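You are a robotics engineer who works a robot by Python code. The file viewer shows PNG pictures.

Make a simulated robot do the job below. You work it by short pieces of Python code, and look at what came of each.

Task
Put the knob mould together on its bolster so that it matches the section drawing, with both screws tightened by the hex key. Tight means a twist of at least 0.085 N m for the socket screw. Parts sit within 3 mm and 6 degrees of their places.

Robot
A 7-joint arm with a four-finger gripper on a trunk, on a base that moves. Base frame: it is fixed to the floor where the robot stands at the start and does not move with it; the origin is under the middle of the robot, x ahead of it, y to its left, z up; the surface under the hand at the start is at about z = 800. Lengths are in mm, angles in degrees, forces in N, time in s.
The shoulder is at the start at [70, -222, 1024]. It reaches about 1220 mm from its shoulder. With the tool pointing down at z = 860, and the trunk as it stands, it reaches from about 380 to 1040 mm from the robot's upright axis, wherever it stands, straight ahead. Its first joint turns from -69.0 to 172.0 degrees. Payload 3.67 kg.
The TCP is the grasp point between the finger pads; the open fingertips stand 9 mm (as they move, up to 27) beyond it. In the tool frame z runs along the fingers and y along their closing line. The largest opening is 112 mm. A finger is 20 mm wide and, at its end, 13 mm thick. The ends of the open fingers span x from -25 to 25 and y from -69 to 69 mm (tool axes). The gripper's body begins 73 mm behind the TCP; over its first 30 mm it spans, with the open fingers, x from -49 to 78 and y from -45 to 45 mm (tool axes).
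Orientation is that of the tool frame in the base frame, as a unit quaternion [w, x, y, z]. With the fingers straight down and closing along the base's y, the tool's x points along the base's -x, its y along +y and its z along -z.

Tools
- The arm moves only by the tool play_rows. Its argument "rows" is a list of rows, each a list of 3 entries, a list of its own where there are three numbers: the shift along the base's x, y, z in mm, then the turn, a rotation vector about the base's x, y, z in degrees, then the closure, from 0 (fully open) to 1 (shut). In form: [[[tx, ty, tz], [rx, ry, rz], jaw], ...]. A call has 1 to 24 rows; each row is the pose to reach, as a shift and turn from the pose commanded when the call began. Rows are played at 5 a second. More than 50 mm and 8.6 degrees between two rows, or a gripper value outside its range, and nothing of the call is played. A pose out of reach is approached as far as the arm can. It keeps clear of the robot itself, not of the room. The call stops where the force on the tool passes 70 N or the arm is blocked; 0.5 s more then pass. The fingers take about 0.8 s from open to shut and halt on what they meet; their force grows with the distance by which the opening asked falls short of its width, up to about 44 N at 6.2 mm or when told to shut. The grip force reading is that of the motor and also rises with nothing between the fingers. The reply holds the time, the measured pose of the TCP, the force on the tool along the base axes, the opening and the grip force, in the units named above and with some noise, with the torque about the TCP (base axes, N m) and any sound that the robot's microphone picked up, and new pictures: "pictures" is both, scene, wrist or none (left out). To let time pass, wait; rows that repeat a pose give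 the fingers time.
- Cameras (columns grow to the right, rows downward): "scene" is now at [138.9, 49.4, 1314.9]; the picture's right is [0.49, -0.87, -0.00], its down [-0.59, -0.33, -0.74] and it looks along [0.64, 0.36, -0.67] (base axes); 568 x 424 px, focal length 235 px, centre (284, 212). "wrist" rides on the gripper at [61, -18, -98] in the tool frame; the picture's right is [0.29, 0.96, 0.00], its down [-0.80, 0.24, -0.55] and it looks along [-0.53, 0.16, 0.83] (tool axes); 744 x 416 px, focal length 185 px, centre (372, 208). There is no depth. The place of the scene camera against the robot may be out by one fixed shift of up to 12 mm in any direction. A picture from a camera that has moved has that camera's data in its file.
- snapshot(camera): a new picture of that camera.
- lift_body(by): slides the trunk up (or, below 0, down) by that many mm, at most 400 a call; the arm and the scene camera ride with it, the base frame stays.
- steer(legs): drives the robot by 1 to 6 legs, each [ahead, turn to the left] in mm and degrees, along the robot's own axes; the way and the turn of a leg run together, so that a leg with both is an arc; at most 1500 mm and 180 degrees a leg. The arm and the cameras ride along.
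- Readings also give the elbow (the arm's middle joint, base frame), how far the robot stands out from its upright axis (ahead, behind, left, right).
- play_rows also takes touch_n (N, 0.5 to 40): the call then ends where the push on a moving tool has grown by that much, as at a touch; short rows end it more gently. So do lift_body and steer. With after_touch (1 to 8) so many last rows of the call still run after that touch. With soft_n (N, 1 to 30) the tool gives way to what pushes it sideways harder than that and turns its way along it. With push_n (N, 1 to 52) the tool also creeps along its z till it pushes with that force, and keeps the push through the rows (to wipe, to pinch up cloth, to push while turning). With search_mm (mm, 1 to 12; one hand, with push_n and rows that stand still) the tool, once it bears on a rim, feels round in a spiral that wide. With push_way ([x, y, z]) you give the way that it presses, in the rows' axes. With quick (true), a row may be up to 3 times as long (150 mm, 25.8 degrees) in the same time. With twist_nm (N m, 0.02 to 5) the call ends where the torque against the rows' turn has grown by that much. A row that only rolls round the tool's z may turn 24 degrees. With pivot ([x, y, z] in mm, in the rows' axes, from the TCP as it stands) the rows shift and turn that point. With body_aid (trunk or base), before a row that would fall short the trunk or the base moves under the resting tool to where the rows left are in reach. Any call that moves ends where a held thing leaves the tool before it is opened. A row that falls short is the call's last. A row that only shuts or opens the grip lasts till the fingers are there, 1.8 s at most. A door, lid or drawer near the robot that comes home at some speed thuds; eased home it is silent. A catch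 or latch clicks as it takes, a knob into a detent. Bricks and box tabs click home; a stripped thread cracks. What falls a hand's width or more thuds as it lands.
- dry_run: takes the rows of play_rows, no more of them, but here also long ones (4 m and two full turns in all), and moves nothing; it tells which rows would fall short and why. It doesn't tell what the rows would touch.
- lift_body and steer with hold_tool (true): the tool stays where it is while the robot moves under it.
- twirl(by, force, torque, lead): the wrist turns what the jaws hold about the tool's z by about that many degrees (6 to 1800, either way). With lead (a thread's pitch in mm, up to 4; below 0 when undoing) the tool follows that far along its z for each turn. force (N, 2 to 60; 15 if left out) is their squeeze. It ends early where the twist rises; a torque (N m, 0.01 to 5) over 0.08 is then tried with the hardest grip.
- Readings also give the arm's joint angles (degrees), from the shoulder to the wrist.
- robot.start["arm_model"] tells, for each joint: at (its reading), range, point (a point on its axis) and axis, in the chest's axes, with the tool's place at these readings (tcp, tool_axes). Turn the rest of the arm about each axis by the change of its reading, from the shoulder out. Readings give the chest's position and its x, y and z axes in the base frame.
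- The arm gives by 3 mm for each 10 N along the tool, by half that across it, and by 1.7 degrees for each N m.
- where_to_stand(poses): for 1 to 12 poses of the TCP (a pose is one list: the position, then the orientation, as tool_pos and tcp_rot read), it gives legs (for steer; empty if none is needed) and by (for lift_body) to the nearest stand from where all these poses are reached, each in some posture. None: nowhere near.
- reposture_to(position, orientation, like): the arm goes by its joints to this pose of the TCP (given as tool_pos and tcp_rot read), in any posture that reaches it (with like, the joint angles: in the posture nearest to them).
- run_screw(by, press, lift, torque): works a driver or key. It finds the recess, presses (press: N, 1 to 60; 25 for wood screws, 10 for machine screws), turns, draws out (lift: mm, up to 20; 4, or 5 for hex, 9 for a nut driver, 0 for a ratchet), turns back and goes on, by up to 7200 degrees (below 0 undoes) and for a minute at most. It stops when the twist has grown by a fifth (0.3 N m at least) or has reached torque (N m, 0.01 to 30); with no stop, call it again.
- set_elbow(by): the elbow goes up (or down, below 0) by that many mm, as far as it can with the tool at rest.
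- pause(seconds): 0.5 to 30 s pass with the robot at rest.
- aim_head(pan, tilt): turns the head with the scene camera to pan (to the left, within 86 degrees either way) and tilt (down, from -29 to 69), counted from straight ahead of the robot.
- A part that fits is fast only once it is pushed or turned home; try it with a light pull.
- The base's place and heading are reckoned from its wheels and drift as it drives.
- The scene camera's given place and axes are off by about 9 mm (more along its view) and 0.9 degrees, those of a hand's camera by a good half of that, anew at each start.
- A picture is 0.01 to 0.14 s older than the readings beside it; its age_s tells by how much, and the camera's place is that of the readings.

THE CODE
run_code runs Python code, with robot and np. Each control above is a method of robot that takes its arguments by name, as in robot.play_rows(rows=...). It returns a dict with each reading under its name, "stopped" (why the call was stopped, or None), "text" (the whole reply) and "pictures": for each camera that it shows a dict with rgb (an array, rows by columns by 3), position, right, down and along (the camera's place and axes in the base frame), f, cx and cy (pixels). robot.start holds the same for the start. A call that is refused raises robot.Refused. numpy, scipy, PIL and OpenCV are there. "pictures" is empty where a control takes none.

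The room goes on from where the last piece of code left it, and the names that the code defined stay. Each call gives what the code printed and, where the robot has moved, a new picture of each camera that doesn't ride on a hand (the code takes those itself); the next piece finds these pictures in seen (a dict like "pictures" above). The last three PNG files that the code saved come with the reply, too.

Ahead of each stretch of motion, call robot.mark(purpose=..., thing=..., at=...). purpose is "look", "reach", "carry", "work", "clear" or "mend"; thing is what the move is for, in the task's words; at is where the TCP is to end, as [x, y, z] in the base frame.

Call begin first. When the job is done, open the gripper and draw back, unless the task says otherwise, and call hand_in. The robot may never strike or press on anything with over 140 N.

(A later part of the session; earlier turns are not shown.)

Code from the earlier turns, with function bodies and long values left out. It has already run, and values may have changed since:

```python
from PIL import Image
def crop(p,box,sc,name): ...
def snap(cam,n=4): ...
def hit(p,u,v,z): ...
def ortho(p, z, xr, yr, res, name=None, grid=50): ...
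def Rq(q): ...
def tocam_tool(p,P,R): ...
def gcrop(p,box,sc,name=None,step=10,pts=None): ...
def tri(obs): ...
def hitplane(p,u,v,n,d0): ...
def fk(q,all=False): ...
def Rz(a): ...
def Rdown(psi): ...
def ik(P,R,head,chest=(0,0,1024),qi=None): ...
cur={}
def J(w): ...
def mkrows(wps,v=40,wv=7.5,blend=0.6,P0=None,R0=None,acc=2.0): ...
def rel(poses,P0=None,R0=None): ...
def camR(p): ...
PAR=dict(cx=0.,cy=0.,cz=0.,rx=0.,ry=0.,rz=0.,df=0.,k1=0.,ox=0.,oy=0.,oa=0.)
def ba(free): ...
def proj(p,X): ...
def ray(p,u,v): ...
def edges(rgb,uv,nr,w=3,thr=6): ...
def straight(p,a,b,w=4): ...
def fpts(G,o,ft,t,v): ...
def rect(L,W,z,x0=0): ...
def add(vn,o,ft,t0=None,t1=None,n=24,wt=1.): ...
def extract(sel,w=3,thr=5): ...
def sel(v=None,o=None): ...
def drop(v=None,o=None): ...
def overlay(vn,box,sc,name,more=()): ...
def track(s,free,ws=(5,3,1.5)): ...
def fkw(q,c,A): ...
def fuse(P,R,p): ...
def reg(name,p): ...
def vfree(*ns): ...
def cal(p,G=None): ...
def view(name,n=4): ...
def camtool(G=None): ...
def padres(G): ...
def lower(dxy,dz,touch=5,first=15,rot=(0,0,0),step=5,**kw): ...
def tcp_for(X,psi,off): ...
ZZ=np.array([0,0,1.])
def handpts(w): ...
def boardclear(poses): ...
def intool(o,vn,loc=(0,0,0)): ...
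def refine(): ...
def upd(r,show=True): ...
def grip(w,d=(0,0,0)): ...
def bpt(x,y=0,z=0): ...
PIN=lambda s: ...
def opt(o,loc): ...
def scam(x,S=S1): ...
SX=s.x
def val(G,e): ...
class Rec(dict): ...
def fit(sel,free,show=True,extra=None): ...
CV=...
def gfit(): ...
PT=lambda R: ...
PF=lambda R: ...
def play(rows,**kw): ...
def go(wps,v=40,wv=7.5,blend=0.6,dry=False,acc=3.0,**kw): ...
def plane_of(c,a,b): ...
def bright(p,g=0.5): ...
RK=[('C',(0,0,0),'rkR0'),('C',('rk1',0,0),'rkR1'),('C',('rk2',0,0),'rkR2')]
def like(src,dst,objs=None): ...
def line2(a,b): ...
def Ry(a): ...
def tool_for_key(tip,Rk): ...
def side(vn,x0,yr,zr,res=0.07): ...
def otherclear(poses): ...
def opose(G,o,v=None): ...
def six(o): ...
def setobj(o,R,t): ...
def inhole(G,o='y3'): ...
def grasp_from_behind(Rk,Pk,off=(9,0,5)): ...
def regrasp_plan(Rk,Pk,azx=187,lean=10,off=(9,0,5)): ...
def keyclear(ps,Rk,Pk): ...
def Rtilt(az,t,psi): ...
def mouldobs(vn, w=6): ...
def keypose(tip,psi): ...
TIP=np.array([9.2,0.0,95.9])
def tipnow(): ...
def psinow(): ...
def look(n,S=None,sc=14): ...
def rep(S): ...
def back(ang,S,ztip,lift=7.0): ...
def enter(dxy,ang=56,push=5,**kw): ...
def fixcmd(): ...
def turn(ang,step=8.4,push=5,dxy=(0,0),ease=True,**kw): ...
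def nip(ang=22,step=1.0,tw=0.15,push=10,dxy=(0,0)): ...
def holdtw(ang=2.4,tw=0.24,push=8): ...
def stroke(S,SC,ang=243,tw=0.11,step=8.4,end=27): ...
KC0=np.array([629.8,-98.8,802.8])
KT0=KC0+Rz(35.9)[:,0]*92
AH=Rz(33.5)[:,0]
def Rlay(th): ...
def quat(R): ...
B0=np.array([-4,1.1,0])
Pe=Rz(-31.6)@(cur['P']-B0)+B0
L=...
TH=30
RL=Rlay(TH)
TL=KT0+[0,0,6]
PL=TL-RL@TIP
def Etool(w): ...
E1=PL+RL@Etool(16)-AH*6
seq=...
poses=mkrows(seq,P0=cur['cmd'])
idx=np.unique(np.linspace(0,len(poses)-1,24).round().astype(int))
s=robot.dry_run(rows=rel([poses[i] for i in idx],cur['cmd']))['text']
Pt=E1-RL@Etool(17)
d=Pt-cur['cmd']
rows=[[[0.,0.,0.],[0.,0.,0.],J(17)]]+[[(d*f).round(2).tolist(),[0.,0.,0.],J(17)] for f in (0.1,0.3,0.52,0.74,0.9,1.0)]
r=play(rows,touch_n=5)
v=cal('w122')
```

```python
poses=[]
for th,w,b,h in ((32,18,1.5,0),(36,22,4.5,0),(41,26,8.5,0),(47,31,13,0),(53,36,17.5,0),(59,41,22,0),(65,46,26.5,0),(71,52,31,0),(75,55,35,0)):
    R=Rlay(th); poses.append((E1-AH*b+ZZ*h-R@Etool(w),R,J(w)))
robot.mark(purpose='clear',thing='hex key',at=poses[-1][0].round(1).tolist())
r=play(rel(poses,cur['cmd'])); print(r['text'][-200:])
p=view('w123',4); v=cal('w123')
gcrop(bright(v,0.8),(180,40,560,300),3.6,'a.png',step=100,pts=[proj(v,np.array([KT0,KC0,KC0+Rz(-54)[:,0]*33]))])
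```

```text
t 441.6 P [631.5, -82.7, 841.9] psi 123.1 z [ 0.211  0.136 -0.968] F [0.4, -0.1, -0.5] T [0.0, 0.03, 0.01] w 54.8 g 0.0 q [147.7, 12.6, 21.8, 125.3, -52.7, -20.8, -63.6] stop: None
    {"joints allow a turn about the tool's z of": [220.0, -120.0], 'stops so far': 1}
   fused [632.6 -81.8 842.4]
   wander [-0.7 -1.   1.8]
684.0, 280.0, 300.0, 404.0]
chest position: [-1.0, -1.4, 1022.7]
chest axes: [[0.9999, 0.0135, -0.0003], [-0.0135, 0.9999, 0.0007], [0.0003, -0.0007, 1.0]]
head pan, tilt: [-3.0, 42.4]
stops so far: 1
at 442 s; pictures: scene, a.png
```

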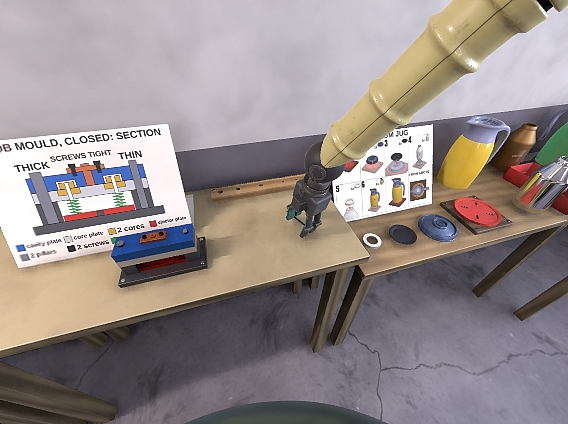

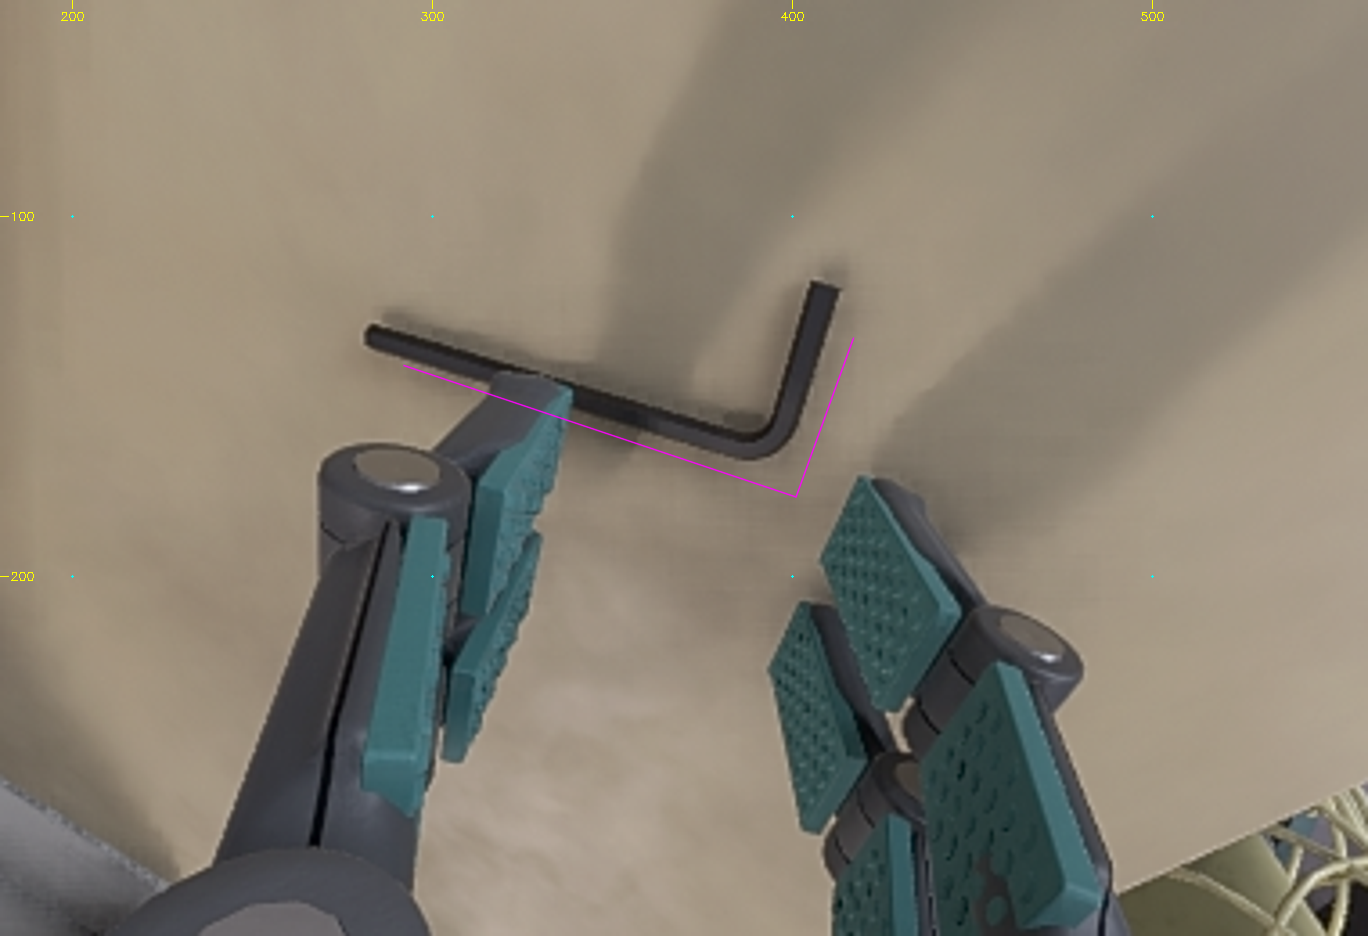

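```python
Pe=cur['cmd']+np.array([-5,-3,150.])
robot.mark(purpose='clear',thing='hex key',at=Pe.round(1).tolist())
r=go([(cur['cmd']+[-1,-0.6,30],None,None),(Pe,Rlay(85),0.0)],v=35)
p=view('w124',4); v=cal('w124')
gcrop(bright(v,0.8),(0,0,744,416),2,'a.png',step=1000,pts=[proj(v,np.array([KT0,KC0,KC0+Rz(-54)[:,0]*33]))])
s=scam(SX,snap('scene',16))
crop(bright(s,0.85),(0,110,400,310),3.8,'c.png')
Image.fromarray(robot.start['pictures']['scene']['rgb']).resize((1136,848),Image.LANCZOS).save('b.png')
```

```text
t 443.6 P [628.4, -86.0, 989.4] psi 123.6 z [ 0.075  0.051 -0.996] F [0.3, 0.4, -0.2] T [0.02, -0.01, 0.0] w 109.8 g 0.0 q [154.5, 21.2, 32.0, 117.3, -39.0, -51.1, -75.2] stop: None
    {"joints allow a turn about the tool's z of": [170.0, -120.0], 'stops so far': 1}
   fused [628.8 -85.3 990.3]
   wander [ 0.5 -1.4 -0.3]
   err [ 0.51 -1.44 -0.33] [ 0.17 -0.13  0.1 ]
at 444 s; pictures: scene, a.png, c.png, b.png
```

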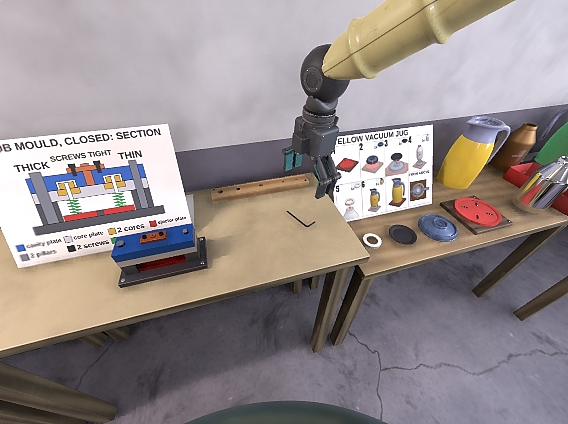

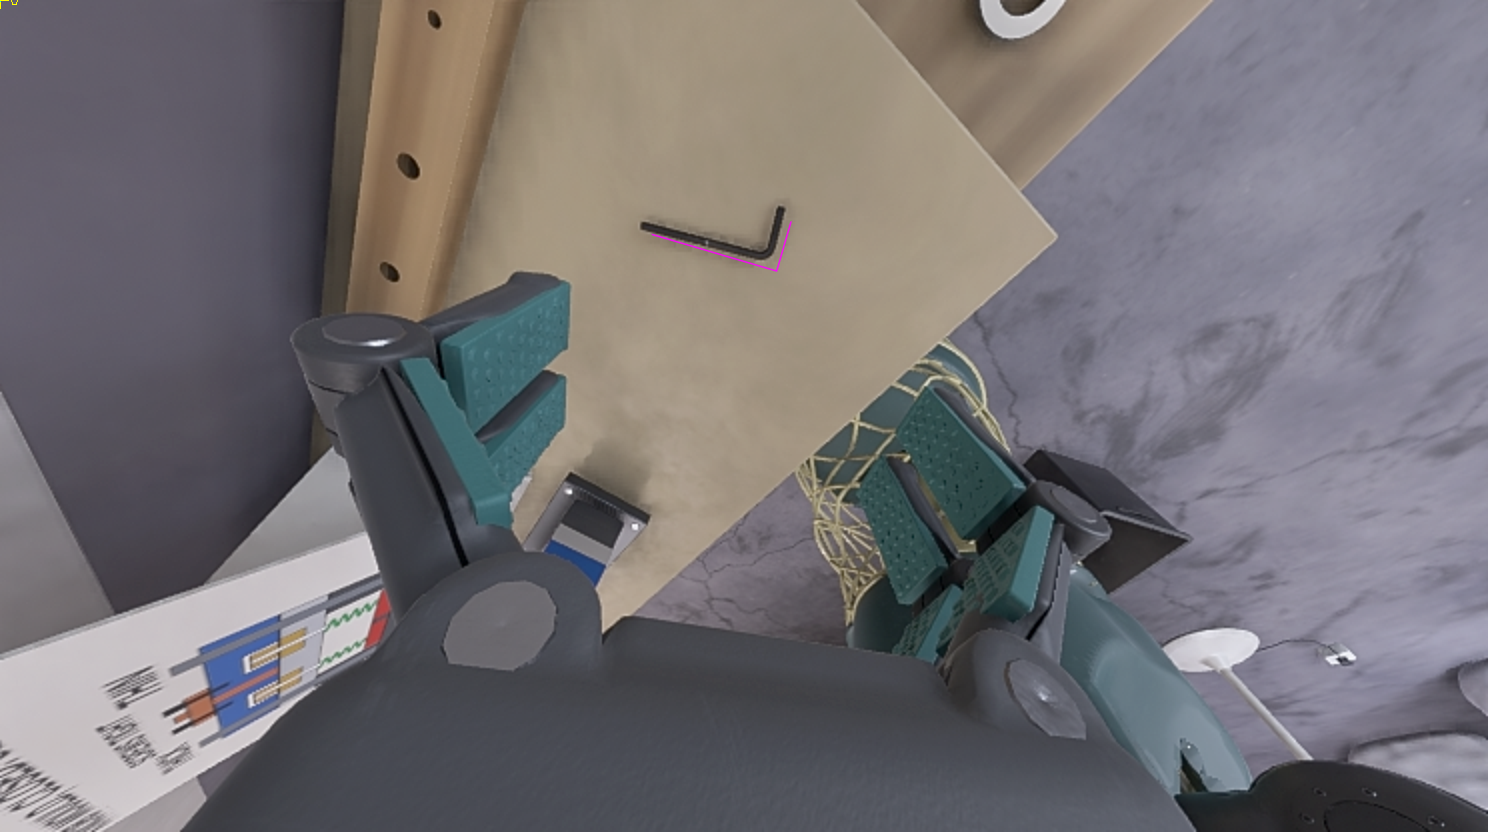

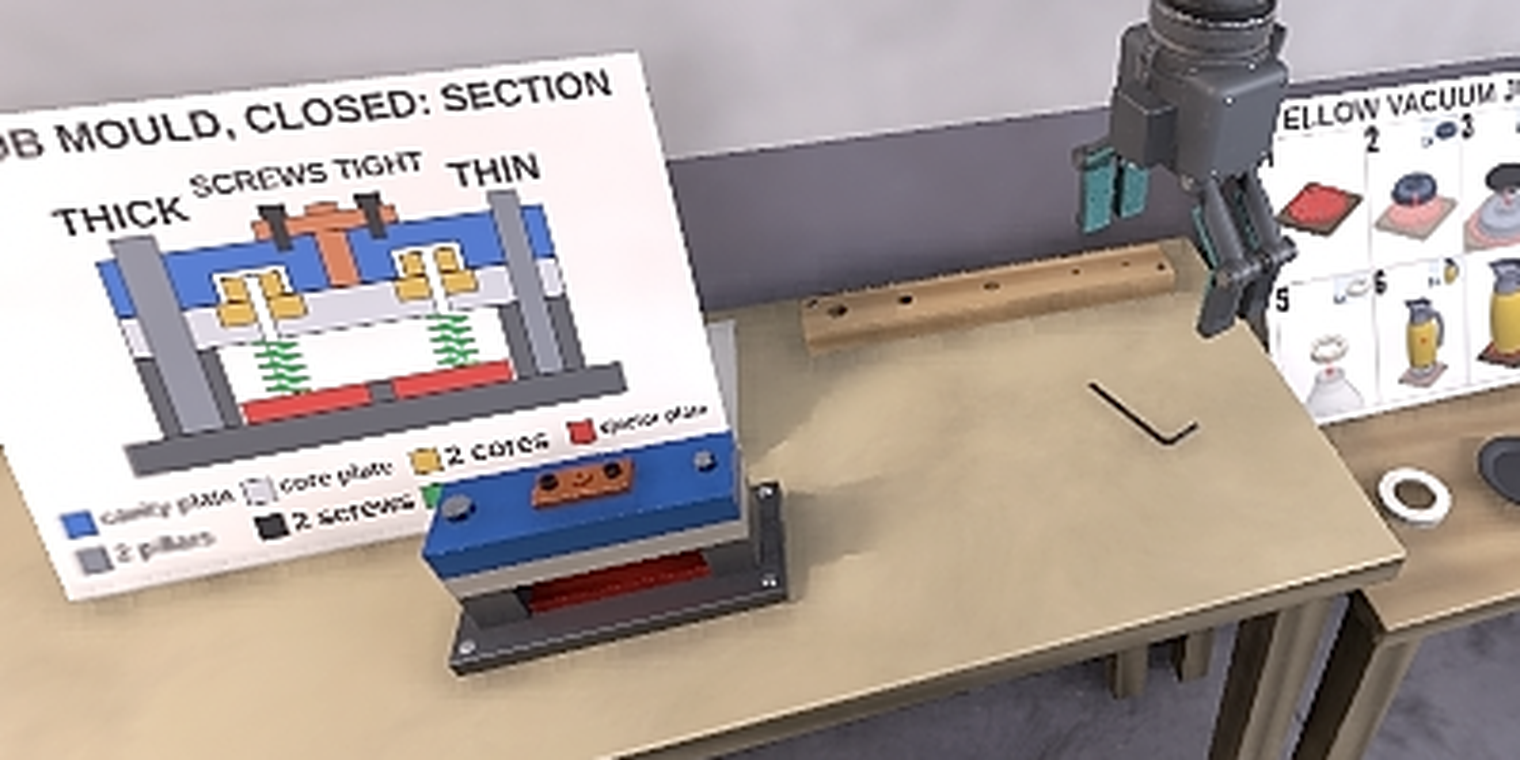

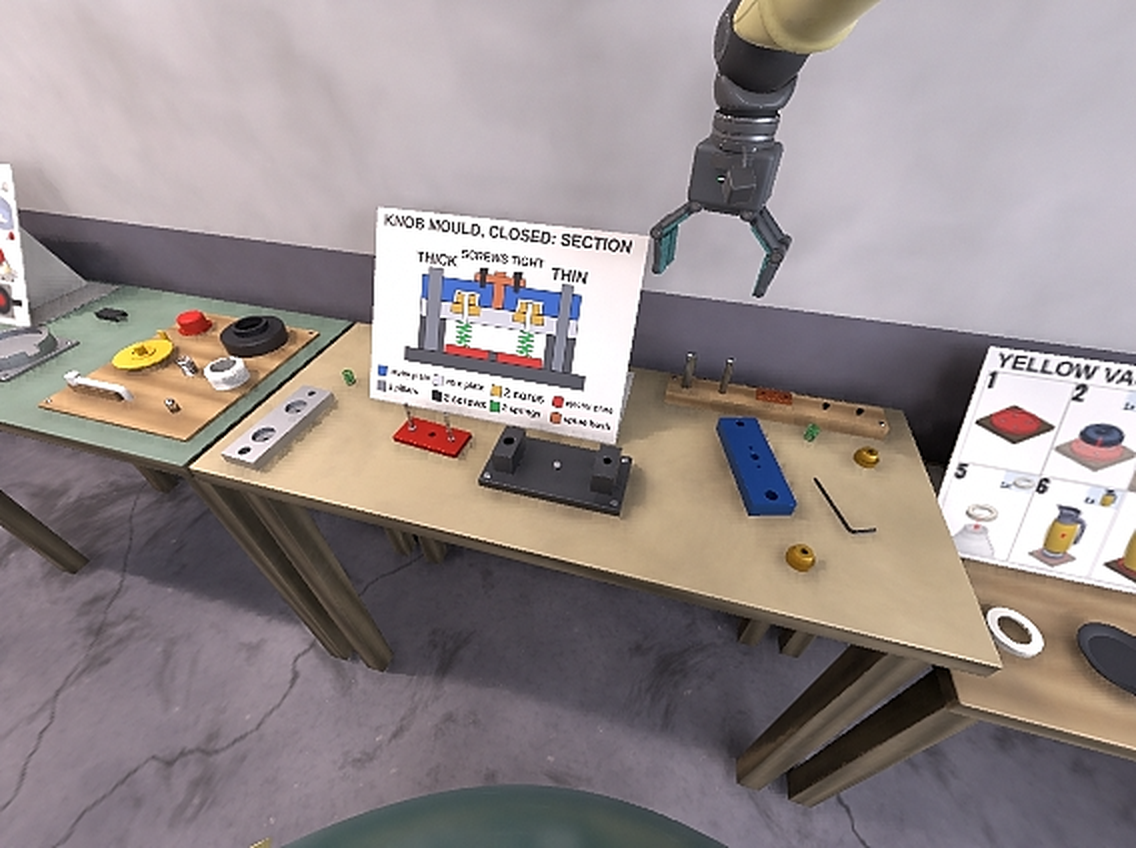

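Request:
hand_in()

```text
Handed in.
```

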